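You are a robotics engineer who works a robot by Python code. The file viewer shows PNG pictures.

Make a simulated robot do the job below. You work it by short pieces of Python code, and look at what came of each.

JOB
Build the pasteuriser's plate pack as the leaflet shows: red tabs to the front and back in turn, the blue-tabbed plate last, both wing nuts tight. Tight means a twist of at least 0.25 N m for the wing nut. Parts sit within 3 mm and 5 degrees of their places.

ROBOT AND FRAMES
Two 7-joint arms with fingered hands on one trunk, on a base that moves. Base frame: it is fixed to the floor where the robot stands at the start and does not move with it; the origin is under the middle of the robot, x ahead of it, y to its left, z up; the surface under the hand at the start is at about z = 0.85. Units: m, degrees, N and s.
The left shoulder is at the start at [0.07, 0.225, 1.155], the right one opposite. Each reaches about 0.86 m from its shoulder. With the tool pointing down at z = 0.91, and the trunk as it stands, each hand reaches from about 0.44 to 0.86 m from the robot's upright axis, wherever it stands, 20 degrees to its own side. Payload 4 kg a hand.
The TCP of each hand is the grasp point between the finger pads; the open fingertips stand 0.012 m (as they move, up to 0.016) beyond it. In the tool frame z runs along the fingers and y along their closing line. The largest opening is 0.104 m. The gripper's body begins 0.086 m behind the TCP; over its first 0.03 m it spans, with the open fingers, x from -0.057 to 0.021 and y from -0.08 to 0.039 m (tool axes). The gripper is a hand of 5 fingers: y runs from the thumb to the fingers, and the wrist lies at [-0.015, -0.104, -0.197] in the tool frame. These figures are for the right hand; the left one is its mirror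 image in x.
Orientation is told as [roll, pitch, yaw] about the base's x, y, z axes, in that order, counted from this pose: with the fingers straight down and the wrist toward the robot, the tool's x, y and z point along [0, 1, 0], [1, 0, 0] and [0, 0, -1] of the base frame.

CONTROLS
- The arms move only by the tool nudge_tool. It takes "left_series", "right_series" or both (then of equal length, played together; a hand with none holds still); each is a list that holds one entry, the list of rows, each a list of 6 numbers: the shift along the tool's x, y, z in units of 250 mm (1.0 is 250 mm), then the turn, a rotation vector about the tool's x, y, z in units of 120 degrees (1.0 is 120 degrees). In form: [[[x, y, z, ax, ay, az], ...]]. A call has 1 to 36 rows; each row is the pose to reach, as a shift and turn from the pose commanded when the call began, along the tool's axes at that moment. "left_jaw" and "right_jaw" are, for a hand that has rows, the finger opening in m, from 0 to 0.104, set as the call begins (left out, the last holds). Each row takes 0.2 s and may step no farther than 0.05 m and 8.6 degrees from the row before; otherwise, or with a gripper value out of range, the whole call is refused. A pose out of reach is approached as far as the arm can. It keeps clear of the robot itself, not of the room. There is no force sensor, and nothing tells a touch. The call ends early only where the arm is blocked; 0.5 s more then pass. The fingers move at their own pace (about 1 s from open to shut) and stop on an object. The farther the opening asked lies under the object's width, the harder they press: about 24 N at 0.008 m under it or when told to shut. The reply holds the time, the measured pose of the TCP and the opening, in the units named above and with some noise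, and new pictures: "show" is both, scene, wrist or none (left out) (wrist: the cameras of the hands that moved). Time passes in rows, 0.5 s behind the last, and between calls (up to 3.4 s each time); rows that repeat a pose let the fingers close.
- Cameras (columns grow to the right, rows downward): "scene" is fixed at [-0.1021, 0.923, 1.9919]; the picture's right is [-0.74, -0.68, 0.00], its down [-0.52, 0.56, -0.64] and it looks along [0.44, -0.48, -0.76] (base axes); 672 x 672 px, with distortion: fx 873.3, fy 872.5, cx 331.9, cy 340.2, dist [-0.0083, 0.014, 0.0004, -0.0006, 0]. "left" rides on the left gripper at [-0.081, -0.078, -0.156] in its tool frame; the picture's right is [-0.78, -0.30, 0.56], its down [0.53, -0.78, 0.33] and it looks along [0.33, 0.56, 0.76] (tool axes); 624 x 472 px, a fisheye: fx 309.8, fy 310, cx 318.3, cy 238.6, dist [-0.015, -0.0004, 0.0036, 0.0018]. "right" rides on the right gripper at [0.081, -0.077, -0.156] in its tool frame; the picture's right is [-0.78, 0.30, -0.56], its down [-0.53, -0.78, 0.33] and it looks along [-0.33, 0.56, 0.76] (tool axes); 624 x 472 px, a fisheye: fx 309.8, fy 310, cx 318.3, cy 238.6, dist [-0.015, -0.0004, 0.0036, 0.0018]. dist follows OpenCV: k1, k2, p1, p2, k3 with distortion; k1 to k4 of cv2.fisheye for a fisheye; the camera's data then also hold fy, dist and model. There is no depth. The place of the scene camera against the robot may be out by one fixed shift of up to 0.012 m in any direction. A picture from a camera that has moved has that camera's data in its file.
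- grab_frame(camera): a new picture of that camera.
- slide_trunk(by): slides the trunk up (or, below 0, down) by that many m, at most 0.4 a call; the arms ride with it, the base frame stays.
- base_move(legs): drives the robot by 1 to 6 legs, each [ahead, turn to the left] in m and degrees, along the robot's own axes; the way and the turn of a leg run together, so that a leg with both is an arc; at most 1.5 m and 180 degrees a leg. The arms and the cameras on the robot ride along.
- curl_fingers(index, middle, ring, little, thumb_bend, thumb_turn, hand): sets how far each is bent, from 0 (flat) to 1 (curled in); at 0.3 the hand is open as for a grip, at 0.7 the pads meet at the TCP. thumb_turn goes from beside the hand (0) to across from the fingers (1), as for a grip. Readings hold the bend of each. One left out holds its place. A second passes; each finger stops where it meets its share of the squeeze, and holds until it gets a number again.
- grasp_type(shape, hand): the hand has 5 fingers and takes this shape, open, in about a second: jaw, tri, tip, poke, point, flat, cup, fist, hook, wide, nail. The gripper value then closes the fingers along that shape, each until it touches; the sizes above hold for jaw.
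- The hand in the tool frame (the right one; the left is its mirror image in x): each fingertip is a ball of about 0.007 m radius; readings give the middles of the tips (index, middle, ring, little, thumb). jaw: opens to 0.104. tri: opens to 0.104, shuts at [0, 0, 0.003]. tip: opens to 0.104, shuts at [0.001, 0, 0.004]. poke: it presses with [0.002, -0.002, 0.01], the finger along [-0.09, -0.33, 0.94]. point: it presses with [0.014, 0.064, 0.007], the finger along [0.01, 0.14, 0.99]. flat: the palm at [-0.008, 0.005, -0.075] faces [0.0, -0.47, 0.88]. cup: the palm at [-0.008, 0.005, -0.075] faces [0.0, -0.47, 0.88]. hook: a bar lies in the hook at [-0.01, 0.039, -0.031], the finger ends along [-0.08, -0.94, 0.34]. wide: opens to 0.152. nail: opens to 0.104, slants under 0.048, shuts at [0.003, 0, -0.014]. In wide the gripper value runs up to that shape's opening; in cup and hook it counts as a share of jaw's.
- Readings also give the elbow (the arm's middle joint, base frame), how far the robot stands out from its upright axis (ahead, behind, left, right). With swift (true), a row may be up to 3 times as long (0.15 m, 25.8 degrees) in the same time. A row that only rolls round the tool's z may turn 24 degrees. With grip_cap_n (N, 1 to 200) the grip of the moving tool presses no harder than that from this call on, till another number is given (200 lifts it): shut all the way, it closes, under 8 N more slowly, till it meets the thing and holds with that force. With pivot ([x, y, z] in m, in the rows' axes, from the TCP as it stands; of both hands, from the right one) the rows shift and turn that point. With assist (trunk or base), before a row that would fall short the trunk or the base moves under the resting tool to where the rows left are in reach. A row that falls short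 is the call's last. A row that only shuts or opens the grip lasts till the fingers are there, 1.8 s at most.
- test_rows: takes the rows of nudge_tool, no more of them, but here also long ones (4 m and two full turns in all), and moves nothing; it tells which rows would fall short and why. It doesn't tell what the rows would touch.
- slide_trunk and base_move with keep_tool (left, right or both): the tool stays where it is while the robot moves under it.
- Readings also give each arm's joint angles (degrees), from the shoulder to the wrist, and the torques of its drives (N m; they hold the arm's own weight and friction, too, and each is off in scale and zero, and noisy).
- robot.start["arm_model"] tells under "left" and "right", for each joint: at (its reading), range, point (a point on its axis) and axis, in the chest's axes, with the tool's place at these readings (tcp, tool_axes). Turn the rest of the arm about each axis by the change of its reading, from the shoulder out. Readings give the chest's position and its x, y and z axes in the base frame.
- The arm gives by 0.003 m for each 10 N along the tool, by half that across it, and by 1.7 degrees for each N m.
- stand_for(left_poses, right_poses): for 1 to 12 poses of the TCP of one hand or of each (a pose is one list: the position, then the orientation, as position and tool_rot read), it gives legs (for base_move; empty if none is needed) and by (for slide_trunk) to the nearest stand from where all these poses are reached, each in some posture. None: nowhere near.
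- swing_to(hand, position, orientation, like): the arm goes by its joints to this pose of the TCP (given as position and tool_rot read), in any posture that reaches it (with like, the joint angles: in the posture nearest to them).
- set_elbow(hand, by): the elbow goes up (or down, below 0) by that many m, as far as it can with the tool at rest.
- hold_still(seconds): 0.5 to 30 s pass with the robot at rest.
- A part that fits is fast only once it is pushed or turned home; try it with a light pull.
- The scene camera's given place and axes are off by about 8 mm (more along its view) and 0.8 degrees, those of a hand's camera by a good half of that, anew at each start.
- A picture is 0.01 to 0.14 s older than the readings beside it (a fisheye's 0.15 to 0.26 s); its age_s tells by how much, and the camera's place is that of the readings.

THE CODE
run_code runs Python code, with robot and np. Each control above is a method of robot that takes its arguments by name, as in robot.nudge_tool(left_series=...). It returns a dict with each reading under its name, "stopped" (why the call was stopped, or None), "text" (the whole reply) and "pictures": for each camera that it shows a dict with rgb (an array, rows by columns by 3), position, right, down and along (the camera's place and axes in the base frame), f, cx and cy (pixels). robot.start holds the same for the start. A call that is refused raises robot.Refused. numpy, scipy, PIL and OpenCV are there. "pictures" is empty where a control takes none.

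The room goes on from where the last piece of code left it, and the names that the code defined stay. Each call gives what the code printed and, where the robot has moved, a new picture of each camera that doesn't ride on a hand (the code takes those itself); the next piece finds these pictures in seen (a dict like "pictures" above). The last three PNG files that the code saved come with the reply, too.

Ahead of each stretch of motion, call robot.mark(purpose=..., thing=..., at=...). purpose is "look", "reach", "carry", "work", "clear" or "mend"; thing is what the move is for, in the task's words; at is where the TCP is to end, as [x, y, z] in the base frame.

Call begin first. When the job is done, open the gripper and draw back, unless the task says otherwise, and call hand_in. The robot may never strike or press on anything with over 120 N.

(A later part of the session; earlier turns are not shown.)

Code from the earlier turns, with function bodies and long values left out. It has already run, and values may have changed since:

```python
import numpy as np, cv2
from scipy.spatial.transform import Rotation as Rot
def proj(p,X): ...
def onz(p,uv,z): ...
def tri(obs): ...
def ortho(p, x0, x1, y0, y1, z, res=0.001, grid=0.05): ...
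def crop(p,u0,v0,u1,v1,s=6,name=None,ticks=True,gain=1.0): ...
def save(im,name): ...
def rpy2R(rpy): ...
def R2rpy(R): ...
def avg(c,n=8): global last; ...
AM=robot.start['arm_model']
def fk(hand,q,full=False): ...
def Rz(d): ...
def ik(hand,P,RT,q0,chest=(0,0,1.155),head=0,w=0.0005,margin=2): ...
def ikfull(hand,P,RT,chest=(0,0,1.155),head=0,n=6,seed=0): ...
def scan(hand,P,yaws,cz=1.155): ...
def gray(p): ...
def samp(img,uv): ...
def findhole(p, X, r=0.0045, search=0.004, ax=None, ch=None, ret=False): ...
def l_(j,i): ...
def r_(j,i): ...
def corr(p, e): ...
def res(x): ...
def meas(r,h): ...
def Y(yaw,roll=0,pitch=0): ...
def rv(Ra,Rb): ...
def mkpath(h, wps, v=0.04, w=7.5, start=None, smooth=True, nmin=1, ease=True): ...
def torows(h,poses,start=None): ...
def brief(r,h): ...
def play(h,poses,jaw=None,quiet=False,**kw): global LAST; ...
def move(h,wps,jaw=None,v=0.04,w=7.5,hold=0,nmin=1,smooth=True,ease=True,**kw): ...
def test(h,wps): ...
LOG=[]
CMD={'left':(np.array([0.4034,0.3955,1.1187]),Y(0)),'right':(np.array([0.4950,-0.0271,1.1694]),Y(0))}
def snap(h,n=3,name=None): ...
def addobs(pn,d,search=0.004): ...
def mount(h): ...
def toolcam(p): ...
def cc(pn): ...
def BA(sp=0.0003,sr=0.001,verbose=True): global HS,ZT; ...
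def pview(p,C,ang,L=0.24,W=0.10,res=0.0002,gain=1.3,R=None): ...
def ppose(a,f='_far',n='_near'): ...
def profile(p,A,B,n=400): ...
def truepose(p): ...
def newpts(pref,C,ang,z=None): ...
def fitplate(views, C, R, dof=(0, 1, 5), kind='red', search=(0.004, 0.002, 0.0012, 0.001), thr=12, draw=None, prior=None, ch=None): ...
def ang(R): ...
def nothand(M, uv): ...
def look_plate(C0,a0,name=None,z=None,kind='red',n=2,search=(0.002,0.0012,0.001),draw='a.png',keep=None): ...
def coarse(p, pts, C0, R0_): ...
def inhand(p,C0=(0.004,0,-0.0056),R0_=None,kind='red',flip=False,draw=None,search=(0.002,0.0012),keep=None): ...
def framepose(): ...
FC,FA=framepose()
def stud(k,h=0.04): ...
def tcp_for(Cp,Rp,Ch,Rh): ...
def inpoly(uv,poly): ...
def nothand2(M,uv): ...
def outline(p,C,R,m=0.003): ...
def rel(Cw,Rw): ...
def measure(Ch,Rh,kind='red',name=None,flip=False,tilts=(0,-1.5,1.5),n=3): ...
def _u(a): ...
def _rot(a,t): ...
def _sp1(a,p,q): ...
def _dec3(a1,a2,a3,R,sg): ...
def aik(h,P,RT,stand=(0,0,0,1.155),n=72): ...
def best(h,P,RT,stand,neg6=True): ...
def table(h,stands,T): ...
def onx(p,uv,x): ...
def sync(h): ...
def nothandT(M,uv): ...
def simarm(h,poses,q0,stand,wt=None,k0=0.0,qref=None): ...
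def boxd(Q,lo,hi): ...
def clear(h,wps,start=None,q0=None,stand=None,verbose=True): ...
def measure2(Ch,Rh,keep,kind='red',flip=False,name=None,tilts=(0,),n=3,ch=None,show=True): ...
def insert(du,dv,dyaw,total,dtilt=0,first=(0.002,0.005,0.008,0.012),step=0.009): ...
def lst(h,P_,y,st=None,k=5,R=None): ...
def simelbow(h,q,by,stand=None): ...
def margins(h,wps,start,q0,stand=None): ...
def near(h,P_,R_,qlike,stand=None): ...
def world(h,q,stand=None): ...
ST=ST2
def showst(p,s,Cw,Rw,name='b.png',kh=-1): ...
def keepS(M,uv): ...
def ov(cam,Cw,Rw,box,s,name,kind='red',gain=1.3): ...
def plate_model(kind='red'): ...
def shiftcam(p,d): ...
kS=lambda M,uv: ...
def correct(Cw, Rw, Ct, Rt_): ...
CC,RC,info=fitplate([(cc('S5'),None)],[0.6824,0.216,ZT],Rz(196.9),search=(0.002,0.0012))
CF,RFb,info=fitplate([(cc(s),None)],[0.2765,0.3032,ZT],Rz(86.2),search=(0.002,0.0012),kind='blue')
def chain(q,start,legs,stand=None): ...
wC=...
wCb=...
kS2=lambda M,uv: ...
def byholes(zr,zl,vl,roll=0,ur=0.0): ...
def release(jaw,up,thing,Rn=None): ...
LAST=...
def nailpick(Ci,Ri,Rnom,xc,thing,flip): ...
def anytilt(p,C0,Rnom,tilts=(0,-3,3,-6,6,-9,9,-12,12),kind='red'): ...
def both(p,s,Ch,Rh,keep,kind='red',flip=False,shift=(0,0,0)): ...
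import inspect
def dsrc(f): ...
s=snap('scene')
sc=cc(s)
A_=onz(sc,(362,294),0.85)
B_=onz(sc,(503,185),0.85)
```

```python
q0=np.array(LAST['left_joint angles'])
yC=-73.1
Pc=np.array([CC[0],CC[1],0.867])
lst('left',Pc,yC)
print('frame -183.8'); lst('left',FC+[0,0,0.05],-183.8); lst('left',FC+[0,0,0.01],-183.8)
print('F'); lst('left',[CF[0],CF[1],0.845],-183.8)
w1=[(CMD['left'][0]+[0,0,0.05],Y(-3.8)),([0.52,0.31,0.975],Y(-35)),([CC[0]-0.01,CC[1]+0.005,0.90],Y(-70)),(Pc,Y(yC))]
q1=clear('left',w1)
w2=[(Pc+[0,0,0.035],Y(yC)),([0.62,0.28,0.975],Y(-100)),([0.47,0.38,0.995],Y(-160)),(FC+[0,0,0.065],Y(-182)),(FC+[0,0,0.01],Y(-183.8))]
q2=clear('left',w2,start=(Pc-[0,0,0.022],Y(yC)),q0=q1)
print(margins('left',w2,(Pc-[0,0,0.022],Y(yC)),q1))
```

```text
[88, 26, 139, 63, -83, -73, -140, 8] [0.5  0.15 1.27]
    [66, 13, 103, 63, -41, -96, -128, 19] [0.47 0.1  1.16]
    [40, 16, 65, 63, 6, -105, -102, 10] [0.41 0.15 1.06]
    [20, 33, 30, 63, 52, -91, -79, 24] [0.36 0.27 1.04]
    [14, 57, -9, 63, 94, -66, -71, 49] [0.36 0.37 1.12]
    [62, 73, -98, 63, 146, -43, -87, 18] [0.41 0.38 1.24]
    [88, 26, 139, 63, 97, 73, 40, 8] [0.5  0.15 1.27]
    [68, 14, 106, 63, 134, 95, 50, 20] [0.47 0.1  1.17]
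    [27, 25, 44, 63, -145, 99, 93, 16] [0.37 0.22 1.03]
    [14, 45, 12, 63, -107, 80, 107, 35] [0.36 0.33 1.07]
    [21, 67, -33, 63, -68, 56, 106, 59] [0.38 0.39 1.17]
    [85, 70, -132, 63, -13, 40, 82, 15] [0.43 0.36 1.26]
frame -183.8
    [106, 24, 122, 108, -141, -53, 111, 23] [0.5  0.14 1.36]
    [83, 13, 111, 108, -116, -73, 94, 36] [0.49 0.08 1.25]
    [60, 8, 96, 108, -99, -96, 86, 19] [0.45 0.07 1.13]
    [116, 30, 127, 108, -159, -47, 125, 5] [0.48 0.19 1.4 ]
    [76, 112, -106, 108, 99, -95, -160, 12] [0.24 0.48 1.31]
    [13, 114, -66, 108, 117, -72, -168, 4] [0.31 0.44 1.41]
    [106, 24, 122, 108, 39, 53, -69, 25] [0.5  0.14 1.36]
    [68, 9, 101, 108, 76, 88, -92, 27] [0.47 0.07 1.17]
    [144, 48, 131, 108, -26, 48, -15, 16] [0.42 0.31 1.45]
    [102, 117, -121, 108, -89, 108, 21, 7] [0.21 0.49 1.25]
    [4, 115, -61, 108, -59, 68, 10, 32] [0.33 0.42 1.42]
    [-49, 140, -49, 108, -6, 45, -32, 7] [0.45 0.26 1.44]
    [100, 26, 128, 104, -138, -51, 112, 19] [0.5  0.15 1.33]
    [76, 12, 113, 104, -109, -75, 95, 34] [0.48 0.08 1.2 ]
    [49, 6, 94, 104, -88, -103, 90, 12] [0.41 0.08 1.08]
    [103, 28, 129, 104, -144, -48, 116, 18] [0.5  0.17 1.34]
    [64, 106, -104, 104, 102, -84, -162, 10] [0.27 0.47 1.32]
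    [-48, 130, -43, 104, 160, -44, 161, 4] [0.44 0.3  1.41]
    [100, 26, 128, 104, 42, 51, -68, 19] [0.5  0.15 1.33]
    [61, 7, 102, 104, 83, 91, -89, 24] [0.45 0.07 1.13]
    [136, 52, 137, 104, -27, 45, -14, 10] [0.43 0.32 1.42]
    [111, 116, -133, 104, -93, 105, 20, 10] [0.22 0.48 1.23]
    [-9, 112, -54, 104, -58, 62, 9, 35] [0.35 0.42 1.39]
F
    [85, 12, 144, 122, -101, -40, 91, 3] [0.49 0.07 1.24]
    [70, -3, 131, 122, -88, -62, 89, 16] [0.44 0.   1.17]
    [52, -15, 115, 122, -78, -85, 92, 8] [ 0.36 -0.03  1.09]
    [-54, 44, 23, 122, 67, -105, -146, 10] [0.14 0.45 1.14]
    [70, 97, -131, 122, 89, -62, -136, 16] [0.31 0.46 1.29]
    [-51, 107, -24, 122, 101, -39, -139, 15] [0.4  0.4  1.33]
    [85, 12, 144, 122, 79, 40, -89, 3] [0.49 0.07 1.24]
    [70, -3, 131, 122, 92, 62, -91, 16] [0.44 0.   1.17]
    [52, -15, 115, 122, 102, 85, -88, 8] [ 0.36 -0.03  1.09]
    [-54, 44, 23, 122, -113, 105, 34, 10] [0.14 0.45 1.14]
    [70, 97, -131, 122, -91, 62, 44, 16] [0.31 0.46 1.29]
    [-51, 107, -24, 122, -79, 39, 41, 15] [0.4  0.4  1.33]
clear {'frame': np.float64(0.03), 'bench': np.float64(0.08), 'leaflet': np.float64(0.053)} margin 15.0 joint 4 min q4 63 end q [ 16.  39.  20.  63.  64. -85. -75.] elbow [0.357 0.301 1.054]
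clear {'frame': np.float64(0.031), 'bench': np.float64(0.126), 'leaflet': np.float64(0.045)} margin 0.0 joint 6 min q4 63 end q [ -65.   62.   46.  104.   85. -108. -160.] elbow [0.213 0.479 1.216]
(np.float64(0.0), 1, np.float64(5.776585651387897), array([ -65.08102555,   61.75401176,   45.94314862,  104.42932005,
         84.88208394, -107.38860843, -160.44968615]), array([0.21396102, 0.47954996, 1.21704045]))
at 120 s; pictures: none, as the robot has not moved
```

```python
def scan(P_,R_,st,sel=lambda o:(o[:,5]<0)&(o[:,2]<0)):
    o=aik('left',np.array(P_,float),R_,st,n=180)
    if o is None or len(o)==0: return None
    o=np.array(o); o=o[sel(o)]
    if len(o)==0: return None
    b=o[np.argmax(o[:,7])]
    return b
for hz in (1.35,1.29,1.23,1.17,1.11):
    st=(0,0,-30,hz)
    print('trunk',hz)
    for nm,P_,R_ in [('C',[CC[0],CC[1],0.843],Y(-73.1)),('fr hi',FC+[0,0,0.06],Y(-183.8,4)),('fr lo',FC+[0,0,0.012],Y(-183.8,4)),('fr lo-',FC+[0,0,0.012],Y(-183.8,-4)),('F',[CF[0],CF[1],0.843],Y(-183.8))]:
        b=scan(P_,R_,st)
        print('  ',nm,None if b is None else (np.round(b[:8]).astype(int).tolist(),np.round(b[8:11],2)))
```

```text
trunk 1.35
   C ([19, 44, -1, 46, 82, -68, -85, 44], array([0.37, 0.31, 1.13]))
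   fr hi ([-43, 124, -43, 102, 154, -47, 162, 10], array([0.43, 0.34, 1.47]))
   fr lo ([-57, 121, -32, 96, 156, -44, 162, 8], array([0.44, 0.34, 1.42]))
   fr lo- ([83, 100, -130, 99, 96, -79, -157, 15], array([0.3 , 0.47, 1.34]))
   F ([-29, 83, -36, 112, 86, -58, -137, 32], array([0.33, 0.45, 1.3 ]))
trunk 1.29
   C ([19, 61, -26, 59, 106, -58, -76, 57], array([0.38, 0.37, 1.14]))
   fr hi ([-29, 130, -52, 107, 152, -53, 162, 10], array([0.4 , 0.33, 1.46]))
   fr lo ([-41, 125, -45, 103, 154, -48, 162, 10], array([0.42, 0.34, 1.42]))
   fr lo- ([97, 111, -126, 106, 90, -98, -156, 16], array([0.24, 0.48, 1.27]))
   F ([53, 96, -116, 122, 90, -59, -136, 22], array([0.32, 0.45, 1.29]))
trunk 1.23
   C ([18, 69, -26, 68, 109, -59, -69, 55], array([0.37, 0.4 , 1.12]))
   fr hi ([-19, 137, -58, 110, 151, -60, 162, 10], array([0.36, 0.33, 1.44]))
   fr lo ([-27, 131, -53, 107, 153, -54, 162, 10], array([0.39, 0.33, 1.41]))
   fr lo- ([70, 112, -98, 111, 99, -97, -156, 16], array([0.24, 0.48, 1.26]))
   F ([84, 111, -131, 130, 87, -80, -137, 14], array([0.24, 0.48, 1.23]))
trunk 1.17
   C ([20, 75, -25, 74, 111, -61, -63, 53], array([0.37, 0.41, 1.09]))
   fr hi ([59, 121, -75, 111, 114, -108, -165, 7], array([0.21, 0.48, 1.25]))
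   fr lo ([-15, 137, -58, 110, 150, -62, 163, 9], array([0.35, 0.33, 1.39]))
   fr lo- ([54, 117, -79, 114, 107, -100, -157, 15], array([0.23, 0.47, 1.25]))
   F ([106, 128, -130, 137, 88, -107, -137, 7], array([0.15, 0.48, 1.11]))
trunk 1.11
   C ([27, 81, -29, 78, 114, -64, -59, 50], array([0.37, 0.42, 1.06]))
   fr hi ([47, 127, -62, 110, 122, -110, -168, 4], array([0.2 , 0.46, 1.24]))
   fr lo ([55, 123, -72, 111, 116, -108, -166, 6], array([0.2 , 0.47, 1.21]))
   fr lo- ([44, 124, -65, 115, 115, -103, -160, 12], array([0.22, 0.46, 1.24]))
   F ([97, 127, -112, 141, 100, -111, -135, 3], array([0.15, 0.49, 1.08]))
at 120 s; pictures: none, as the robot has not moved
```

```python
Pg=np.array([CC[0],CC[1],0.845])
o=np.array(aik('left',Pg,Y(yC),ST,n=72)); o=o[(o[:,5]<0)&(o[:,2]<10)]
w2=[(Pg+[0,0,0.055],Y(yC)),([0.62,0.28,0.975],Y(-100)),([0.47,0.38,0.99],Y(-160)),(FC+[0,0,0.058],Y(-183,3)),(FC+[0,0,0.01],Y(-183.8,4))]
for a in o[::2]:
    m=margins('left',w2,(Pg,Y(yC)),a[:7])
    print(np.round(a[:8]).astype(int).tolist(),np.round(a[8:11],2),'->',round(float(m[0]),1),m[1],round(float(m[2]),1),np.round(m[3]).astype(int).tolist(),np.round(m[4],2))
```

```text
[14, 45, 8, 60, 76, -75, -75, 40] [0.36 0.33 1.07] -> 0.0 1 5.5 [-65, 61, 47, 103, 87, -108, -165] [0.21 0.48 1.21]
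[14, 50, -1, 60, 85, -70, -74, 45] [0.36 0.34 1.09] -> 0.0 1 5.5 [-65, 61, 47, 103, 87, -108, -165] [0.21 0.48 1.21]
[15, 55, -10, 60, 93, -65, -74, 50] [0.37 0.36 1.11] -> 0.0 1 5.5 [-65, 61, 47, 103, 87, -108, -165] [0.21 0.48 1.21]
[17, 60, -21, 60, 102, -60, -75, 55] [0.37 0.37 1.13] -> 0.0 7 8.0 [8, 109, -66, 103, 120, -68, -172] [0.33 0.44 1.38]
[22, 64, -34, 60, 112, -55, -77, 52] [0.38 0.38 1.15] -> 0.0 7 4.7 [10, 108, -67, 103, 119, -68, -172] [0.33 0.44 1.38]
[30, 68, -50, 60, 122, -51, -79, 42] [0.39 0.38 1.17] -> 0.3 7 4.4 [20, 107, -74, 103, 116, -71, -172] [0.31 0.45 1.37]
[41, 70, -69, 60, 133, -47, -84, 31] [0.4  0.38 1.2 ] -> 2.7 7 4.1 [39, 106, -87, 103, 111, -77, -169] [0.29 0.46 1.35]
[55, 71, -91, 60, 146, -43, -89, 18] [0.42 0.37 1.22] -> 4.9 7 4.4 [62, 107, -104, 103, 105, -83, -167] [0.27 0.47 1.32]
[69, 70, -113, 60, 159, -41, -96, 5] [0.43 0.36 1.24] -> 6.8 7 5.1 [88, 111, -121, 103, 98, -93, -165] [0.24 0.48 1.28]
at 120 s; pictures: none, as the robot has not moved
```

```python
PF=np.array([CF[0],CF[1],0.845])
def full(st,qC,verbose=True,roll=4):
    w2=[(Pg+[0,0,0.055],Y(yC)),([0.62,0.28,0.975],Y(-100)),([0.47,0.38,0.99],Y(-160)),(FC+[0,0,0.058],Y(-183,roll-1)),(FC+[0,0,0.012],Y(-183.8,roll))]
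    m=margins('left',w2,(Pg,Y(yC)),qC,st)
    w3=[(FC+[0,0,0.06],Y(-183.8)),([0.31,0.335,0.95],Y(-183.8)),(PF+[0,0,0.03],Y(-183.8)),(PF,Y(-183.8))]
    m3=margins('left',w3,w2[-1],m[3],st)
    w4=[(PF+[0,0,0.06],Y(-183.8)),([0.30,0.33,0.99],Y(-160)),([0.38,0.38,1.0],Y(-90)),(FC+[0,0,0.06],Y(-5,-3)),(FC+[0,0,0.015],Y(-3.8,-5))]
    m4=margins('left',w4,w3[-1],m3[3],st)
    print(np.round(qC).astype(int).tolist())
    for m_ in (m,m3,m4): print('      ->',round(float(m_[0]),1),'j',m_[1],'step',round(float(m_[2]),1),np.round(m_[3]).astype(int).tolist(),np.round(m_[4],2))
for hz in (1.29,1.23,1.17):
    st=(0,0,-30,hz); print('TRUNK',hz)
    o=np.array(aik('left',Pg,Y(yC),st,n=36)); o=o[(o[:,5]<0)&(o[:,2]<25)]
    for a in o[::2]: full(st,a[:7])
```

```text
TRUNK 1.29
[18, 36, 23, 60, 60, -85, -79]
      -> 0.0 j 1 step 5.5 [-65, 61, 47, 103, 87, -108, -165] [0.21 0.48 1.21]
      -> 0.0 j 1 step 5.7 [-58, 52, 21, 122, 71, -97, -143] [0.17 0.47 1.17]
      -> 0.0 j 1 step 5.7 [-53, 9, 68, 122, 68, -64, -19] [-0.01  0.35  1.09]
[14, 45, 8, 60, 76, -75, -75]
      -> 0.0 j 1 step 5.5 [-65, 61, 47, 103, 87, -108, -165] [0.21 0.48 1.21]
      -> 0.0 j 1 step 5.7 [-58, 52, 21, 122, 71, -97, -143] [0.17 0.47 1.17]
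      -> 0.0 j 1 step 5.7 [-53, 9, 68, 122, 68, -64, -19] [-0.01  0.35  1.09]
[15, 55, -10, 60, 93, -65, -74]
      -> 0.0 j 1 step 5.5 [-65, 61, 47, 103, 87, -108, -165] [0.21 0.48 1.21]
      -> 0.0 j 1 step 5.7 [-58, 52, 21, 122, 71, -97, -143] [0.17 0.47 1.17]
      -> 0.0 j 1 step 5.7 [-53, 9, 68, 122, 68, -64, -19] [-0.01  0.35  1.09]
[22, 64, -34, 60, 112, -55, -77]
      -> 0.0 j 7 step 4.7 [10, 109, -67, 103, 119, -68, -172] [0.32 0.44 1.38]
      -> 0.1 j 7 step 4.7 [2, 96, -68, 122, 93, -54, -136] [0.34 0.44 1.31]
      -> 0.0 j 5 step 6.4 [66, 137, -126, 122, 163, 3, -74] [0.1  0.47 1.37]
[41, 70, -69, 60, 133, -47, -84]
      -> 2.7 j 7 step 4.1 [39, 107, -87, 103, 111, -77, -169] [0.29 0.46 1.35]
      -> 4.8 j 7 step 4.5 [32, 95, -96, 122, 91, -57, -136] [0.33 0.45 1.3 ]
      -> 0.0 j 5 step 5.4 [66, 137, -126, 122, 163, 3, -74] [0.1  0.47 1.37]
[69, 70, -113, 60, 159, -41, -96]
      -> 6.9 j 7 step 5.0 [88, 111, -120, 103, 98, -93, -165] [0.24 0.48 1.28]
      -> 1.6 j 3 step 6.4 [87, 100, -145, 122, 87, -66, -137] [0.29 0.47 1.28]
      -> 0.0 j 2 step 9.2 [59, 133, -125, 122, 114, 9, -22] [0.14 0.47 1.39]
TRUNK 1.23
[17, 40, 23, 68, 63, -90, -71]
      -> 0.0 j 1 step 6.8 [-66, 59, 60, 107, 91, -115, -162] [0.2  0.48 1.16]
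      -> 0.0 j 1 step 5.9 [-64, 50, 35, 130, 77, -106, -141] [0.15 0.47 1.12]
      -> 0.0 j 1 step 5.9 [-61, 14, 75, 127, 75, -66, -12] [-0.01  0.38  1.07]
[13, 50, 9, 68, 79, -80, -67]
      -> 0.0 j 1 step 6.8 [-66, 59, 60, 107, 91, -115, -162] [0.2  0.48 1.16]
      -> 0.0 j 1 step 5.9 [-64, 50, 35, 130, 77, -106, -141] [0.15 0.47 1.12]
      -> 0.0 j 1 step 5.9 [-61, 14, 75, 127, 75, -66, -12] [-0.01  0.38  1.07]
[13, 61, -7, 68, 95, -68, -66]
      -> 0.0 j 1 step 6.8 [-66, 59, 60, 107, 91, -115, -162] [0.2  0.48 1.16]
      -> 0.0 j 1 step 5.9 [-64, 50, 35, 130, 77, -106, -141] [0.15 0.47 1.12]
      -> 0.0 j 1 step 5.9 [-61, 14, 75, 127, 75, -66, -12] [-0.01  0.38  1.07]
[22, 71, -32, 68, 113, -57, -70]
      -> 0.0 j 7 step 5.1 [23, 116, -71, 107, 119, -77, -172] [0.29 0.45 1.35]
      -> 0.7 j 7 step 4.7 [15, 106, -76, 130, 97, -57, -138] [0.32 0.45 1.3 ]
      -> 0.0 j 2 step 5.7 [55, 143, -114, 127, 163, -1, -68] [0.1  0.45 1.37]
[55, 77, -82, 68, 134, -47, -78]
      -> 6.0 j 7 step 4.6 [62, 114, -94, 107, 107, -93, -166] [0.24 0.48 1.28]
      -> 8.0 j 7 step 4.7 [57, 106, -111, 130, 92, -70, -137] [0.28 0.47 1.26]
      -> 0.0 j 2 step 4.6 [55, 143, -114, 127, 155, -1, -60] [0.1  0.45 1.37]
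[96, 73, -138, 68, 160, -41, -91]
      -> 0.0 j 6 step 6.6 [92, 116, -111, 107, 98, -106, -163] [0.21 0.49 1.22]
      -> 0.3 j 6 step 5.4 [91, 114, -135, 130, 86, -84, -137] [0.22 0.49 1.21]
      -> 0.0 j 2 step 6.4 [56, 143, -114, 127, 122, -2, -28] [0.09 0.45 1.36]
TRUNK 1.17
[18, 44, 23, 74, 66, -95, -64]
      -> 0.0 j 1 step 8.6 [-66, 60, 74, 110, 98, -115, -159] [0.2  0.48 1.1 ]
      -> 0.0 j 1 step 6.7 [-66, 48, 48, 137, 86, -115, -137] [0.14 0.47 1.07]
      -> 0.0 j 1 step 6.8 [-63, 17, 85, 130, 81, -73, -7] [-0.01  0.4   1.03]
[13, 55, 10, 74, 82, -83, -61]
      -> 0.0 j 1 step 8.6 [-66, 60, 74, 110, 98, -115, -159] [0.2  0.48 1.1 ]
      -> 0.0 j 1 step 6.7 [-66, 48, 48, 137, 86, -115, -137] [0.14 0.47 1.07]
      -> 0.0 j 1 step 6.8 [-63, 17, 85, 130, 81, -73, -7] [-0.01  0.4   1.03]
[12, 66, -5, 74, 97, -71, -60]
      -> 0.0 j 1 step 8.6 [-66, 60, 74, 110, 98, -115, -159] [0.2  0.48 1.1 ]
      -> 0.0 j 1 step 6.7 [-66, 48, 48, 137, 86, -115, -137] [0.14 0.47 1.07]
      -> 0.0 j 1 step 6.8 [-63, 17, 85, 130, 81, -73, -7] [-0.01  0.4   1.03]
[25, 77, -33, 74, 115, -59, -64]
      -> 1.4 j 7 step 4.9 [36, 121, -72, 110, 118, -90, -171] [0.24 0.46 1.3 ]
      -> 2.6 j 7 step 4.9 [32, 115, -82, 137, 102, -68, -141] [0.27 0.46 1.28]
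      -> 0.0 j 2 step 5.0 [47, 147, -104, 130, 164, -8, -63] [0.1  0.43 1.35]
[89, 81, -113, 74, 135, -49, -73]
      -> 0.0 j 6 step 6.1 [71, 118, -89, 110, 107, -106, -164] [0.21 0.49 1.21]
      -> 0.7 j 6 step 4.9 [68, 116, -108, 137, 96, -84, -138] [0.22 0.48 1.21]
      -> 0.0 j 2 step 4.9 [51, 147, -104, 130, 142, -9, -42] [0.09 0.43 1.33]
[-56, 108, 17, 74, 162, -42, -88]
      -> 0.0 j 7 step 8.2 [30, 122, -69, 110, 121, -86, -172] [0.25 0.45 1.31]
      -> 0.6 j 7 step 4.9 [24, 116, -77, 137, 103, -64, -141] [0.28 0.45 1.29]
      -> 0.0 j 2 step 5.2 [47, 147, -104, 130, 164, -8, -63] [0.1  0.43 1.35]
[-56, 131, -16, 74, -142, -47, -122]
      -> 0.0 j 5 step 5.4 [-30, 138, -54, 98, -164, -76, -172] [0.4  0.3  1.37]
      -> 0.0 j 2 step 7.9 [-48, 146, -43, 136, -164, -25, -172] [0.45 0.22 1.34]
      -> 0.0 j 2 step 7.0 [-11, 141, -97, 130, -89, -51, -152] [0.32 0.33 1.41]
[-62, 142, -28, 74, -120, -56, -133]
      -> 0.0 j 5 step 4.3 [-30, 138, -54, 98, -164, -76, -172] [0.4  0.3  1.37]
      -> 0.0 j 2 step 7.9 [-48, 146, -43, 136, -164, -25, -172] [0.45 0.22 1.34]
      -> 0.0 j 2 step 7.0 [-11, 141, -97, 130, -89, -51, -152] [0.32 0.33 1.41]
at 120 s; pictures: none, as the robot has not moved
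```

```python
for hd,hz in ((-30,1.35),(-30,1.40),(-15,1.29),(-15,1.35),(0,1.29),(0,1.23)):
    st=(0,0,hd,hz); print('STAND',st)
    o=np.array(aik('left',Pg,Y(yC),st,n=36))
    if len(o)==0: print(' none'); continue
    o=o[(o[:,5]<0)&(o[:,2]<25)]
    for a in o[:6:2]: full(st,a[:7])
```

```text
STAND (0, 0, -30, 1.35)
[21, 34, 23, 47, 57, -79, -88]
      -> 0.0 j 6 step 5.3 [-50, 57, 33, 96, 78, -107, -168] [0.21 0.46 1.23]
      -> 2.0 j 6 step 4.9 [-48, 45, 12, 112, 62, -97, -148] [0.15 0.44 1.18]
      -> 2.5 j 6 step 5.6 [-41, 4, 68, 114, 61, -67, -31] [0.01 0.3  1.1 ]
[19, 41, 6, 47, 75, -71, -85]
      -> 0.0 j 6 step 5.3 [-50, 57, 33, 96, 78, -107, -168] [0.21 0.46 1.23]
      -> 2.0 j 6 step 4.9 [-48, 45, 12, 112, 62, -97, -148] [0.15 0.44 1.18]
      -> 2.5 j 6 step 5.6 [-41, 4, 68, 114, 61, -67, -31] [0.01 0.3  1.1 ]
[19, 49, -13, 47, 93, -63, -84]
      -> 4.4 j 6 step 6.0 [-55, 61, 32, 96, 82, -102, -167] [0.22 0.47 1.25]
      -> 3.5 j 1 step 5.7 [-49, 51, 9, 112, 66, -92, -146] [0.18 0.45 1.2 ]
      -> 0.0 j 1 step 6.2 [-49, 7, 62, 114, 65, -59, -26] [-0.    0.33  1.13]
STAND (0, 0, -30, 1.4)
[28, 33, 23, 28, 56, -71, -100]
      -> 0.0 j 6 step 7.6 [-40, 52, 24, 89, 70, -106, -172] [0.21 0.45 1.24]
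      -> 2.8 j 7 step 4.5 [-41, 38, 8, 103, 55, -97, -155] [0.14 0.42 1.19]
      -> 2.7 j 6 step 5.0 [-30, -1, 71, 107, 56, -70, -42] [0.04 0.25 1.11]
[27, 38, 4, 28, 74, -67, -98]
      -> 1.7 j 7 step 7.6 [-43, 57, 21, 89, 75, -101, -170] [0.22 0.45 1.26]
      -> 4.5 j 7 step 4.6 [-42, 44, 4, 103, 59, -92, -151] [0.16 0.43 1.21]
      -> 7.2 j 1 step 5.5 [-40, 3, 63, 107, 61, -60, -35] [0.01 0.29 1.14]
[27, 43, -16, 28, 93, -62, -97]
      -> 2.6 j 1 step 10.4 [-53, 71, 14, 89, 91, -85, -168] [0.27 0.47 1.32]
      -> 0.0 j 1 step 8.0 [-40, 58, -10, 103, 70, -79, -145] [0.22 0.45 1.25]
      -> 0.0 j 1 step 9.5 [-51, 10, 54, 107, 66, -48, -28] [-0.    0.35  1.19]
STAND (0, 0, -15, 1.29)
[41, 19, 20, 45, 37, -87, -87]
      -> 0.0 j 6 step 6.4 [15, 85, -41, 98, 98, -98, -160] [0.24 0.51 1.25]
      -> 12.1 j 6 step 4.5 [7, 77, -50, 118, 84, -85, -134] [0.23 0.5  1.2 ]
      -> 0.0 j 5 step 6.3 [39, 114, -97, 124, 160, 13, -61] [0.13 0.52 1.38]
[39, 26, 2, 45, 55, -81, -82]
      -> 0.0 j 6 step 4.1 [15, 85, -41, 98, 98, -98, -160] [0.24 0.51 1.25]
      -> 12.1 j 6 step 4.5 [7, 77, -50, 118, 84, -85, -134] [0.23 0.5  1.2 ]
      -> 0.0 j 5 step 6.3 [39, 114, -97, 124, 160, 13, -61] [0.13 0.52 1.38]
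[40, 33, -17, 45, 73, -74, -78]
      -> 0.0 j 6 step 4.1 [15, 85, -41, 98, 98, -98, -160] [0.24 0.51 1.25]
      -> 12.1 j 6 step 4.5 [7, 77, -50, 118, 84, -85, -134] [0.23 0.5  1.2 ]
      -> 0.0 j 5 step 6.3 [39, 114, -97, 124, 160, 13, -61] [0.13 0.52 1.38]
STAND (0, 0, -15, 1.35)
[46, 21, 16, 24, 42, -74, -96]
      -> 0.0 j 6 step 7.2 [1, 73, -26, 92, 86, -101, -162] [0.23 0.5  1.25]
      -> 11.3 j 6 step 4.3 [-8, 64, -35, 108, 73, -90, -139] [0.2  0.48 1.19]
      -> 0.0 j 5 step 9.5 [59, 106, -119, 117, 154, 16, -61] [0.14 0.53 1.38]
[45, 25, -4, 24, 60, -70, -93]
      -> 0.0 j 6 step 7.2 [1, 73, -26, 92, 86, -101, -162] [0.23 0.5  1.25]
      -> 11.3 j 6 step 4.3 [-8, 64, -35, 108, 73, -90, -139] [0.2  0.48 1.19]
      -> 0.0 j 5 step 9.5 [59, 106, -119, 117, 154, 16, -61] [0.14 0.53 1.38]
[46, 29, -24, 24, 79, -66, -92]
      -> 1.1 j 6 step 7.2 [4, 74, -29, 92, 88, -100, -162] [0.23 0.5  1.25]
      -> 12.6 j 6 step 4.3 [-5, 65, -39, 108, 74, -89, -139] [0.2  0.48 1.2 ]
      -> 0.0 j 5 step 9.5 [59, 106, -119, 117, 154, 16, -61] [0.14 0.53 1.38]
STAND (0, 0, 0, 1.29)
Traceback (most recent call last):
  File "code96", line 4, in <module>
    if len(o)==0: print(' none'); continue
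       ~~~^^^
TypeError: len() of unsized object
at 120 s; pictures: none, as the robot has not moved
```

```python
w1=[(CMD['left'][0]+[0,0,0.055],Y(-3.8)),([0.52,0.31,0.98],Y(-35)),([CC[0]-0.01,CC[1]+0.005,0.90],Y(-70)),(Pg,Y(yC))]
def W2(roll): return [(Pg+[0,0,0.055],Y(yC)),([0.62,0.28,0.975],Y(-100)),([0.47,0.38,0.99],Y(-160)),(FC+[0,0,0.058],Y(-183,roll-1)),(FC+[0,0,0.012],Y(-183.8,roll))]
w3=[(FC+[0,0,0.06],Y(-183.8)),([0.31,0.335,0.95],Y(-183.8)),(PF+[0,0,0.03],Y(-183.8)),(PF,Y(-183.8))]
w4=[(PF+[0,0,0.06],Y(-183.8)),([0.30,0.33,0.99],Y(-160)),([0.38,0.38,1.0],Y(-90)),(FC+[0,0,0.06],Y(-5,-3)),(FC+[0,0,0.015],Y(-3.8,-5))]
print(dsrc(test))
for roll in (0,4,7):
    t=test('left',w1+W2(roll)+w3+w4)
    print(roll, t if not isinstance(t,dict) else t.get('text'))
print(R2rpy(Y(-183.8,4)))
```

```text
mkpath + NULL h, wps 0.05 8.5 False ('ease',) call5 ->ps max + NULL 1 int + NULL np ceil + NULL|self len + NULL ps call1 36 / call1 call1 call2 ->k, ps None None -1 slice3 binary_subscr None None k slice3 binary_subscr None None -1 slice3 binary_subscr ->ps 
robot test_rows () map0 h '_series' + torows + NULL h, ps call2 list1 map1 dict_merge call1 ->r, r 'text' binary_subscr return_value 
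0 left hand would fall short: row 12, 17, 24, 25, 26, 27 (row 12: joint 1, 6 at its end (1 is at the shoulder); short by 0.012 m and 3.0 degrees; another posture of the arm reaches the last pose; with assist the robot looks for a place from which the rows are in reach)
left fingertips at the last pose, as now bent (base frame): [[0.425, 0.401, 0.93], [0.385, 0.416, 0.972], [0.383, 0.433, 0.98], [0.384, 0.445, 0.985], [0.35, 0.406, 0.931]]
4 left hand would fall short: row 12, 17, 24, 25, 26, 27 (row 12: joint 1, 6 at its end (1 is at the shoulder); short by 0.011 m and 3.0 degrees; another posture of the arm reaches the last pose; with assist the robot looks for a place from which the rows are in reach)
left fingertips at the last pose, as now bent (base frame): [[0.425, 0.401, 0.93], [0.385, 0.416, 0.972], [0.383, 0.433, 0.98], [0.384, 0.445, 0.985], [0.35, 0.406, 0.931]]
7 left hand would fall short: row 17, 25, 26, 27, 28 (row 17: the arm would meet the robot's body; short by 0.037 m and 288.0 degrees; another posture of the arm reaches the last pose; with assist the robot looks for a place from which the rows are in reach)
left fingertips at the last pose, as now bent (base frame): [[0.425, 0.401, 0.93], [0.385, 0.416, 0.972], [0.383, 0.433, 0.98], [0.384, 0.445, 0.985], [0.35, 0.406, 0.931]]
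[  4.    0.  176.2]
at 120 s; pictures: scene
```

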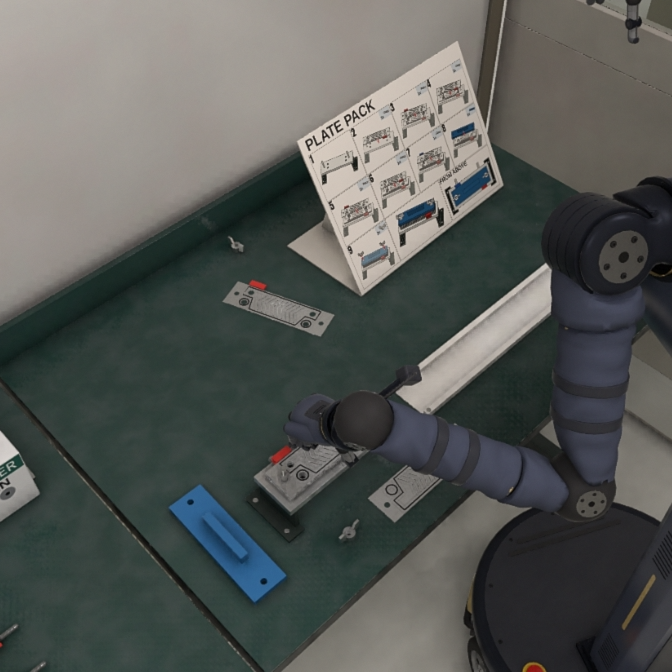

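```python
import time
rgL=np.array(AM['left']['range'])
def fastpath(start,wps,v=0.035,w=7):
    P=[np.array(start[0],float)]+[np.array(a[0],float) for a in wps]
    Rr=[start[1]]+[a[1] for a in wps]
    out=[]
    for i in range(len(wps)):
        rv_=Rot.from_matrix(Rr[i].T@Rr[i+1]).as_rotvec()
        n=int(np.ceil(max(np.linalg.norm(P[i+1]-P[i])/v,np.degrees(np.linalg.norm(rv_))/w,1)))
        for t in np.arange(1,n+1)/n:
            out.append((P[i]+(P[i+1]-P[i])*t,Rr[i]@Rot.from_rotvec(rv_*t).as_matrix()))
    return out
def fm(start,wps,q,st):
    o=simarm('left',fastpath(start,wps),q,st)
    Q=np.array([a[0] for a in o]); m=np.minimum(Q-rgL[:,0],rgL[:,1]-Q).min(0)
    return m.min(),int(m.argmin())+1,np.abs(np.diff(Q,axis=0)).max(),Q[-1],o[-1][1]
t0=time.time()
st=(0,0,-30,1.35)
S0=(CMD['left'][0]+[0,0,0.06],CMD['left'][1])
w1=[([0.52,0.31,0.98],Y(-35)),([CC[0]-0.01,CC[1]+0.005,0.90],Y(-70)),(Pg,Y(yC))]
m1=fm(S0,w1,q0,st); print(m1,time.time()-t0)
res=[]
for a in [(0.66,0.25),(0.62,0.28),(0.6,0.33),(0.6,0.22)]:
  for ya in (-85,-110,-135):
    for b in [(0.47,0.38),(0.5,0.32),(0.5,0.43)]:
      for yb in (-150,-180):
        w=[(Pg+[0,0,0.05],Y(yC)),([*a,0.95],Y(ya)),([*b,0.98],Y(yb,-2)),(FC+[0,0,0.055],Y(-183.8,-3)),(FC+[0,0,0.014],Y(-183.8,-5))]
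        m=fm((Pg,Y(yC)),w,m1[3],st); res.append((m[0],m[1],a,ya,b,yb,m[2],m[3]))
res.sort(key=lambda r:-r[0])
for r_ in res[:6]: print(np.round(r_[0],1),r_[1:6],round(r_[6],1),np.round(r_[7]))
print(time.time()-t0)
```

```text
(np.float64(23.248188819292864), 4, np.float64(11.203103799135121), array([ 20.96844571,  34.08659537,  22.48222665,  46.65597328,
        57.95438947, -78.27630196, -88.27664046]), array([0.36686237, 0.26864652, 1.10559119])) 0.03826141357421875
0.0 (6, (0.66, 0.25), -85, (0.47, 0.38), -150) 7.4 [ -48.   57.   29.  100.   72. -108. -159.]
0.0 (6, (0.66, 0.25), -85, (0.47, 0.38), -180) 8.2 [ -48.   57.   29.  100.   72. -109. -159.]
0.0 (6, (0.66, 0.25), -85, (0.5, 0.32), -150) 8.1 [ -48.   57.   29.  100.   72. -109. -159.]
0.0 (6, (0.66, 0.25), -85, (0.5, 0.32), -180) 13.6 [ -50.   59.   29.  100.   74. -106. -158.]
0.0 (6, (0.66, 0.25), -85, (0.5, 0.43), -150) 8.1 [ -48.   57.   29.  100.   72. -109. -159.]
0.0 (6, (0.66, 0.25), -85, (0.5, 0.43), -180) 10.2 [ -48.   57.   29.  100.   71. -109. -159.]
4.766444444656372
at 120 s; pictures: none, as the robot has not moved
```

```python
def search(st,verbose=True):
    o=np.array(aik('left',Pg,Y(yC),st,n=36)); o=o[(o[:,5]<0)&(o[:,2]<10)&(o[:,2]>-75)&(o[:,0]>-10)]
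    res=[]
    for qc in o[:,:7]:
      for a,ya in [((0.63,0.28),-105),((0.62,0.33),-120),((0.6,0.25),-130)]:
        for b,yb in [((0.48,0.38),-160),((0.5,0.40),-180)]:
            w=[(Pg+[0,0,0.05],Y(yC)),([*a,0.955],Y(ya)),([*b,0.975],Y(yb,-2)),(FC+[0,0,0.055],Y(-183.8,-3)),(FC+[0,0,0.014],Y(-183.8,-5))]
            m=fm((Pg,Y(yC)),w,qc,st); m3=fm(w[-1],w3,m[3],st)
            res.append((min(m[0],m3[0]),m[1],m3[1],qc,a,ya,b,yb,m[3],m3[3],max(m[2],m3[2])))
    res.sort(key=lambda r:-r[0])
    seen_=set();out=[]
    for r_ in res:
        k=tuple(np.round(r_[3]))
        if k in seen_: continue
        seen_.add(k)
        bestF=None
        for a,ya in [((0.33,0.30),-150),((0.40,0.27),-150),((0.42,0.33),-150)]:
            for b,yb in [((0.38,0.38),-90),((0.46,0.30),-90),((0.48,0.36),-90),((0.45,0.25),-70)]:
                for c,yc in [((0.40,0.40),-30),((0.46,0.38),-15)]:
                    w=[(PF+[0,0,0.06],Y(-183.8)),([*a,0.99],Y(ya)),([*b,0.99],Y(yb)),([*c,0.985],Y(yc,-2)),(FC+[0,0,0.055],Y(-3.8,-3)),(FC+[0,0,0.017],Y(-3.8,-5))]
                    m=fm((PF,Y(-183.8)),w,r_[9],st)
                    if bestF is None or m[0]>bestF[0][0]: bestF=(m,a,b,c)
        m=bestF[0]
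        print('qC',np.round(r_[3]).astype(int).tolist(),'marg',round(r_[0],1),r_[1:3],r_[4:8],'step',round(r_[10],1),'\n    place',np.round(r_[8]).astype(int).tolist(),'F',np.round(r_[9]).astype(int).tolist(),'\n    F carry',round(m[0],1),m[1],round(m[2],1),np.round(m[3]).astype(int).tolist(),bestF[1:])
for st in [(0,0,-30,1.35),(0,0,-30,1.29),(0,0,-20,1.33)]:
    print('STAND',st); search(st)
```

```text
STAND (0, 0, -30, 1.35)
qC [35, 61, -63, 47, 134, -48, -92] marg 7.7 (7, 7) ((0.6, 0.25), -130, (0.5, 0.4), -180) step 6.8 
    place [29, 97, -83, 100, 102, -71, -157] F [22, 86, -91, 112, 90, -52, -137] 
    F carry 0.0 5 7.0 [80, 134, -138, 115, 162, 5, -79] ((0.33, 0.3), (0.38, 0.38), (0.4, 0.4))
qC [29, 59, -49, 47, 122, -51, -88] marg 6.2 (7, 7) ((0.6, 0.25), -130, (0.5, 0.4), -180) step 6.8 
    place [14, 98, -70, 100, 104, -69, -158] F [8, 86, -77, 112, 89, -53, -137] 
    F carry 0.0 5 7.8 [80, 134, -138, 115, 162, 5, -79] ((0.33, 0.3), (0.38, 0.38), (0.4, 0.4))
qC [19, 45, -3, 47, 83, -67, -84] marg 4.9 (6, 6) ((0.63, 0.28), -105, (0.48, 0.38), -160) step 8.7 
    place [-53, 62, 29, 100, 77, -103, -157] F [-49, 49, 9, 112, 65, -93, -146] 
    F carry 8.0 1 6.3 [-43, 4, 66, 115, 62, -65, -29] ((0.4, 0.27), (0.38, 0.38), (0.4, 0.4))
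qC [24, 56, -35, 47, 112, -55, -86] marg 4.3 (7, 7) ((0.6, 0.25), -130, (0.5, 0.4), -180) step 7.1 
    place [1, 99, -59, 100, 106, -67, -158] F [-5, 86, -63, 112, 88, -54, -137] 
    F carry 0.0 5 8.7 [80, 134, -138, 115, 162, 5, -79] ((0.33, 0.3), (0.38, 0.38), (0.4, 0.4))
qC [19, 49, -13, 47, 93, -63, -84] marg 2.4 (1, 1) ((0.6, 0.25), -130, (0.48, 0.38), -160) step 32.4 
    place [-56, 64, 29, 100, 79, -101, -157] F [-50, 52, 8, 112, 68, -90, -145] 
    F carry 5.9 1 7.0 [-48, 7, 63, 115, 64, -61, -27] ((0.4, 0.27), (0.38, 0.38), (0.4, 0.4))
qC [21, 52, -24, 47, 102, -59, -85] marg 1.8 (7, 7) ((0.6, 0.25), -130, (0.5, 0.4), -180) step 9.2 
    place [-12, 100, -49, 100, 109, -64, -159] F [-19, 85, -48, 112, 88, -56, -137] 
    F carry 0.0 5 10.2 [80, 134, -138, 115, 162, 5, -79] ((0.33, 0.3), (0.38, 0.38), (0.4, 0.4))
qC [19, 41, 6, 47, 75, -71, -85] marg 1.0 (6, 6) ((0.6, 0.25), -130, (0.48, 0.38), -160) step 9.2 
    place [-49, 58, 29, 100, 73, -108, -159] F [-48, 44, 12, 112, 62, -98, -149] 
    F carry 2.4 6 5.9 [-38, 2, 70, 115, 60, -70, -32] ((0.33, 0.3), (0.38, 0.38), (0.4, 0.4))
STAND (0, 0, -30, 1.29)
qC [41, 70, -69, 60, 133, -47, -84] marg 8.6 (7, 7) ((0.6, 0.25), -130, (0.5, 0.4), -180) step 6.8 
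    place [40, 105, -86, 107, 103, -79, -157] F [35, 95, -99, 122, 91, -57, -136] 
    F carry 5.8 5 7.9 [65, 137, -125, 122, 154, 3, -65] ((0.4, 0.27), (0.45, 0.25), (0.46, 0.38))
qC [30, 68, -50, 60, 122, -51, -79] marg 5.9 (7, 7) ((0.6, 0.25), -130, (0.5, 0.4), -180) step 6.8 
    place [21, 106, -72, 107, 107, -74, -158] F [16, 95, -81, 122, 92, -55, -136] 
    F carry 0.0 5 7.7 [66, 137, -125, 122, 162, 3, -74] ((0.33, 0.3), (0.38, 0.38), (0.4, 0.4))
qC [22, 64, -34, 60, 112, -55, -77] marg 3.0 (7, 7) ((0.6, 0.25), -130, (0.5, 0.4), -180) step 7.0 
    place [7, 108, -62, 107, 110, -70, -159] F [1, 96, -67, 122, 93, -54, -136] 
    F carry 0.0 5 8.7 [66, 137, -125, 122, 162, 3, -74] ((0.33, 0.3), (0.38, 0.38), (0.4, 0.4))
qC [17, 60, -21, 60, 102, -60, -75] marg 0.3 (7, 7) ((0.6, 0.25), -130, (0.5, 0.4), -180) step 7.7 
    place [-3, 110, -56, 107, 114, -66, -161] F [-11, 97, -56, 122, 93, -52, -137] 
    F carry 0.0 5 9.8 [66, 137, -125, 122, 162, 3, -74] ((0.33, 0.3), (0.38, 0.38), (0.4, 0.4))
qC [14, 45, 8, 60, 76, -75, -75] marg 0.0 (1, 1) ((0.63, 0.28), -105, (0.48, 0.38), -160) step 9.9 
    place [-65, 63, 45, 107, 83, -108, -155] F [-58, 52, 21, 122, 72, -97, -143] 
    F carry 0.6 1 6.9 [-52, 9, 69, 122, 68, -66, -20] ((0.33, 0.3), (0.38, 0.38), (0.4, 0.4))
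qC [14, 50, -1, 60, 85, -70, -74] marg 0.0 (1, 1) ((0.63, 0.28), -105, (0.48, 0.38), -160) step 9.2 
    place [-65, 63, 45, 107, 83, -108, -155] F [-58, 52, 21, 122, 72, -97, -143] 
    F carry 0.6 1 6.9 [-52, 9, 69, 122, 68, -66, -20] ((0.33, 0.3), (0.38, 0.38), (0.4, 0.4))
qC [15, 55, -10, 60, 93, -65, -74] marg 0.0 (1, 1) ((0.63, 0.28), -105, (0.48, 0.38), -160) step 11.5 
    place [-65, 63, 45, 107, 83, -108, -155] F [-58, 52, 21, 122, 72, -97, -143] 
    F carry 0.6 1 6.9 [-52, 9, 69, 122, 68, -66, -20] ((0.33, 0.3), (0.38, 0.38), (0.4, 0.4))
STAND (0, 0, -20, 1.33)
qC [48, 49, -66, 42, 120, -54, -86] marg 14.6 (6, 7) ((0.6, 0.25), -130, (0.48, 0.38), -160) step 6.0 
    place [43, 88, -81, 100, 95, -88, -152] F [34, 80, -90, 113, 87, -67, -135] 
    F carry 19.0 4 10.7 [21, 111, -96, 119, 122, 25, -19] ((0.42, 0.33), (0.45, 0.25), (0.46, 0.38))
qC [43, 47, -53, 42, 110, -57, -84] marg 14.5 (6, 7) ((0.6, 0.25), -130, (0.48, 0.38), -160) step 6.0 
    place [31, 88, -68, 100, 95, -88, -152] F [22, 80, -78, 113, 86, -70, -135] 
    F carry 19.0 5 8.5 [42, 112, -110, 119, 130, 19, -32] ((0.4, 0.27), (0.45, 0.25), (0.46, 0.38))
qC [40, 44, -41, 42, 100, -61, -83] marg 11.9 (6, 7) ((0.63, 0.28), -105, (0.48, 0.38), -160) step 6.0 
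    place [17, 87, -54, 100, 94, -89, -152] F [9, 79, -63, 113, 84, -72, -135] 
    F carry 4.9 5 9.6 [57, 115, -120, 119, 144, 14, -50] ((0.4, 0.27), (0.45, 0.25), (0.46, 0.38))
qC [37, 42, -30, 42, 91, -64, -82] marg 8.3 (6, 7) ((0.63, 0.28), -105, (0.48, 0.38), -160) step 6.0 
    place [4, 87, -40, 100, 93, -90, -152] F [-3, 78, -48, 113, 83, -75, -136] 
    F carry 0.0 5 7.0 [65, 117, -124, 119, 159, 12, -68] ((0.33, 0.3), (0.38, 0.38), (0.4, 0.4))
qC [35, 39, -19, 42, 81, -68, -83] marg 3.7 (6, 7) ((0.63, 0.28), -105, (0.48, 0.38), -160) step 9.3 
    place [-14, 84, -20, 100, 91, -93, -152] F [-21, 71, -25, 113, 78, -84, -137] 
    F carry 0.0 5 10.7 [65, 117, -124, 119, 159, 12, -68] ((0.33, 0.3), (0.38, 0.38), (0.4, 0.4))
qC [34, 28, 10, 42, 55, -78, -87] marg 0.0 (6, 6) ((0.63, 0.28), -105, (0.48, 0.38), -160) step 25.9 
    place [-57, 98, 12, 100, 102, -79, -154] F [-28, 64, -13, 113, 73, -92, -139] 
    F carry 14.9 1 12.7 [-48, 20, 52, 119, 60, -59, -14] ((0.4, 0.27), (0.38, 0.38), (0.4, 0.4))
qC [34, 32, 0, 42, 63, -75, -85] marg 0.0 (6, 6) ((0.63, 0.28), -105, (0.48, 0.38), -160) step 25.9 
    place [-57, 98, 12, 100, 102, -79, -154] F [-28, 64, -13, 113, 73, -92, -139] 
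    F carry 14.9 1 12.7 [-48, 20, 52, 119, 60, -59, -14] ((0.4, 0.27), (0.38, 0.38), (0.4, 0.4))
qC [34, 35, -9, 42, 72, -72, -83] marg 0.0 (6, 6) ((0.63, 0.28), -105, (0.48, 0.38), -160) step 25.6 
    place [-57, 98, 11, 100, 102, -79, -154] F [-28, 64, -14, 113, 73, -92, -139] 
    F carry 14.5 1 13.1 [-48, 20, 52, 119, 60, -58, -14] ((0.4, 0.27), (0.38, 0.38), (0.4, 0.4))
at 120 s; pictures: none, as the robot has not moved
```

```python
P0,R0_=CMD['left']
robot.mark(purpose='clear',thing='plate 4 (red tab to the back)',at=[float(a) for a in P0+[0,0,0.06]])
r=robot.slide_trunk(by=0.06); LAST=r; LOG.append(r)
brief(r,'left'); print([k for k in r.keys()]); print(r['text'][:300])
print({k:r[k] for k in r if 'chest' in k})
```

```text
left t 120.8 pos [0.388  0.401  0.9791] rot [-5.0, 0.8, -3.7] err mm [ 0.4  0.4 60. ] deg [-0.02 -0.   -0.1 ] gap 0.0597 stopped None
   q [-26.0, 2.4, 82.0, 121.5, 55.4, -90.1, -32.7] tq [-4.13, 9.15, 5.14, 8.47, 0.49, 0.37, -0.07] elbow [0.0657, 0.2607, 1.0527]
   bend [0.51, 0.93, 0.95, 0.96, 0.38, 1.0] tips [[-0.0006, 0.0369, -0.0048], [0.0097, -0.0035, -0.0467], [0.0256, -0.007, -0.0563], [0.0359, -0.0073, -0.0616], [-0.0001, -0.0376, -0.0062]]
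['stopped', 'text', 'time', 'left_position', 'left_tool_rot', 'left_finger_gap', 'left_shape', 'left_bend', 'left_fingertips', 'left_joint angles', 'left_joint torques', 'left_elbow', 'right_position', 'right_tool_rot', 'right_finger_gap', 'right_shape', 'right_bend', 'right_fingertips', 'right_joint angles', 'right_joint torques', 'right_elbow', 'trunk travel left (down, up)', 'robot x, y, heading', 'stands out', 'chest position', 'chest axes', 'pictures']
time: 120.8
left_position: [0.388, 0.401, 0.9791]
left_tool_rot: [-5.0, 0.8, -3.7]
left_finger_gap: 0.0597
left_shape: nail
left_bend: [0.51, 0.93, 0.95, 0.96, 0.38, 1.0]
left_fingertips: [[-0.0006, 0.0369, -0.0048], [0.0097, -0.0035, -0.0467], [0.0256, -0.007, -0.0563], [0.0359, -0.0073, -0.0616], 
{'chest position': [-0.0003, 0.0009, 1.3483], 'chest axes': [[0.8671, -0.4982, -0.0002], [0.4982, 0.8671, 0.0001], [0.0002, -0.0002, 1.0]]}
at 121 s; pictures: scene
```

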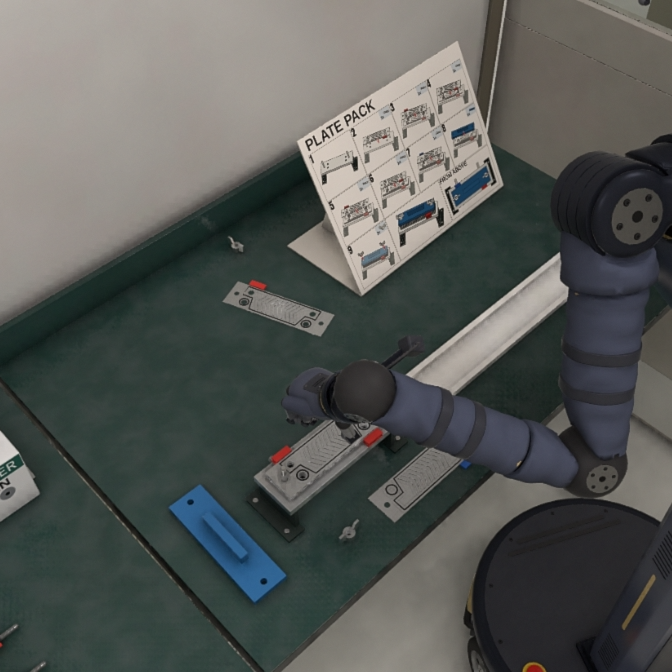

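```python
CMD['left']=(P0+[0,0,0.06],R0_); CMD['right']=(CMD['right'][0]+[0,0,0.06],CMD['right'][1])
ST=(0,0,-30,1.349); print(LAST['trunk travel left (down, up)'])
w1=[([0.52,0.31,0.975],Y(-35)),([CC[0]-0.01,CC[1]+0.005,0.90],Y(-70)),(Pg,Y(yC))]
w2=[(Pg+[0,0,0.05],Y(yC)),([0.63,0.28,0.955],Y(-105)),([0.48,0.38,0.975],Y(-160,-2)),(FC+[0,0,0.055],Y(-183.8,-3)),(FC+[0,0,0.014],Y(-183.8,-5))]
w4=[(PF+[0,0,0.06],Y(-183.8)),([0.33,0.30,0.985],Y(-170)),([0.41,0.29,0.99],Y(-140)),([0.39,0.37,0.99],Y(-90)),([0.40,0.40,0.985],Y(-30,-2)),(FC+[0,0,0.055],Y(-3.8,-3)),(FC+[0,0,0.017],Y(-3.8,-5))]
print(test('left',w1+w2)[:400]); print(test('left',w1+w2+w3)[:400]); print(test('left',w1+w2+w3+w4)[:400])
q=clear('left',w1); q=clear('left',w2,start=w1[-1],q0=q); q=clear('left',w3,start=w2[-1],q0=q); q=clear('left',w4,start=w3[-1],q0=q)
```

```text
[-0.845, 0.095]
every row is in reach
left fingertips at the last pose, as now bent (base frame): [[0.351, 0.405, 0.93], [0.391, 0.389, 0.971], [0.393, 0.372, 0.978], [0.393, 0.361, 0.983], [0.426, 0.4, 0.931]]
every row is in reach
left fingertips at the last pose, as now bent (base frame): [[0.24, 0.306, 0.85], [0.28, 0.294, 0.892], [0.282, 0.278, 0.901], [0.282, 0.267, 0.907], [0.314, 0.301, 0.851]]
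left hand would fall short: row 16, 23, 24, 25, 26, 27 (row 16: the arm would meet the robot's body; short by 0.08 m and 294.0 degrees; another posture of the arm reaches the last pose; with assist the robot looks for a place from which the rows are in reach)
left fingertips at the last pose, as now bent (base frame): [[0.425, 0.401, 0.933], [0.385, 0.416, 0.974], [0.383, 0.433, 0.981], [0.383, 0.
clear {'frame': np.float64(0.065), 'bench': np.float64(0.123), 'leaflet': np.float64(0.052)} margin 22.7 joint 4 min q4 47 end q [ 21.  34.  23.  47.  58. -79. -88.] elbow [0.367 0.268 1.104]
clear {'frame': np.float64(0.078), 'bench': np.float64(0.147), 'leaflet': np.float64(0.047)} margin 0.0 joint 6 min q4 52 end q [ -49.   58.   29.  100.   73. -108. -159.] elbow [0.216 0.463 1.226]
clear {'frame': np.float64(0.036), 'bench': np.float64(0.127), 'leaflet': np.float64(0.286)} margin 0.6 joint 6 min q4 102 end q [ -48.   44.   13.  112.   61.  -99. -149.] elbow [0.148 0.44  1.175]
clear {'frame': np.float64(0.054), 'bench': np.float64(0.147), 'leaflet': np.float64(0.258)} margin 0.0 joint 6 min q4 105 end q [-37.   2.  71. 115.  60. -71. -33.] elbow [0.021 0.283 1.082]
at 121 s; pictures: scene
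```

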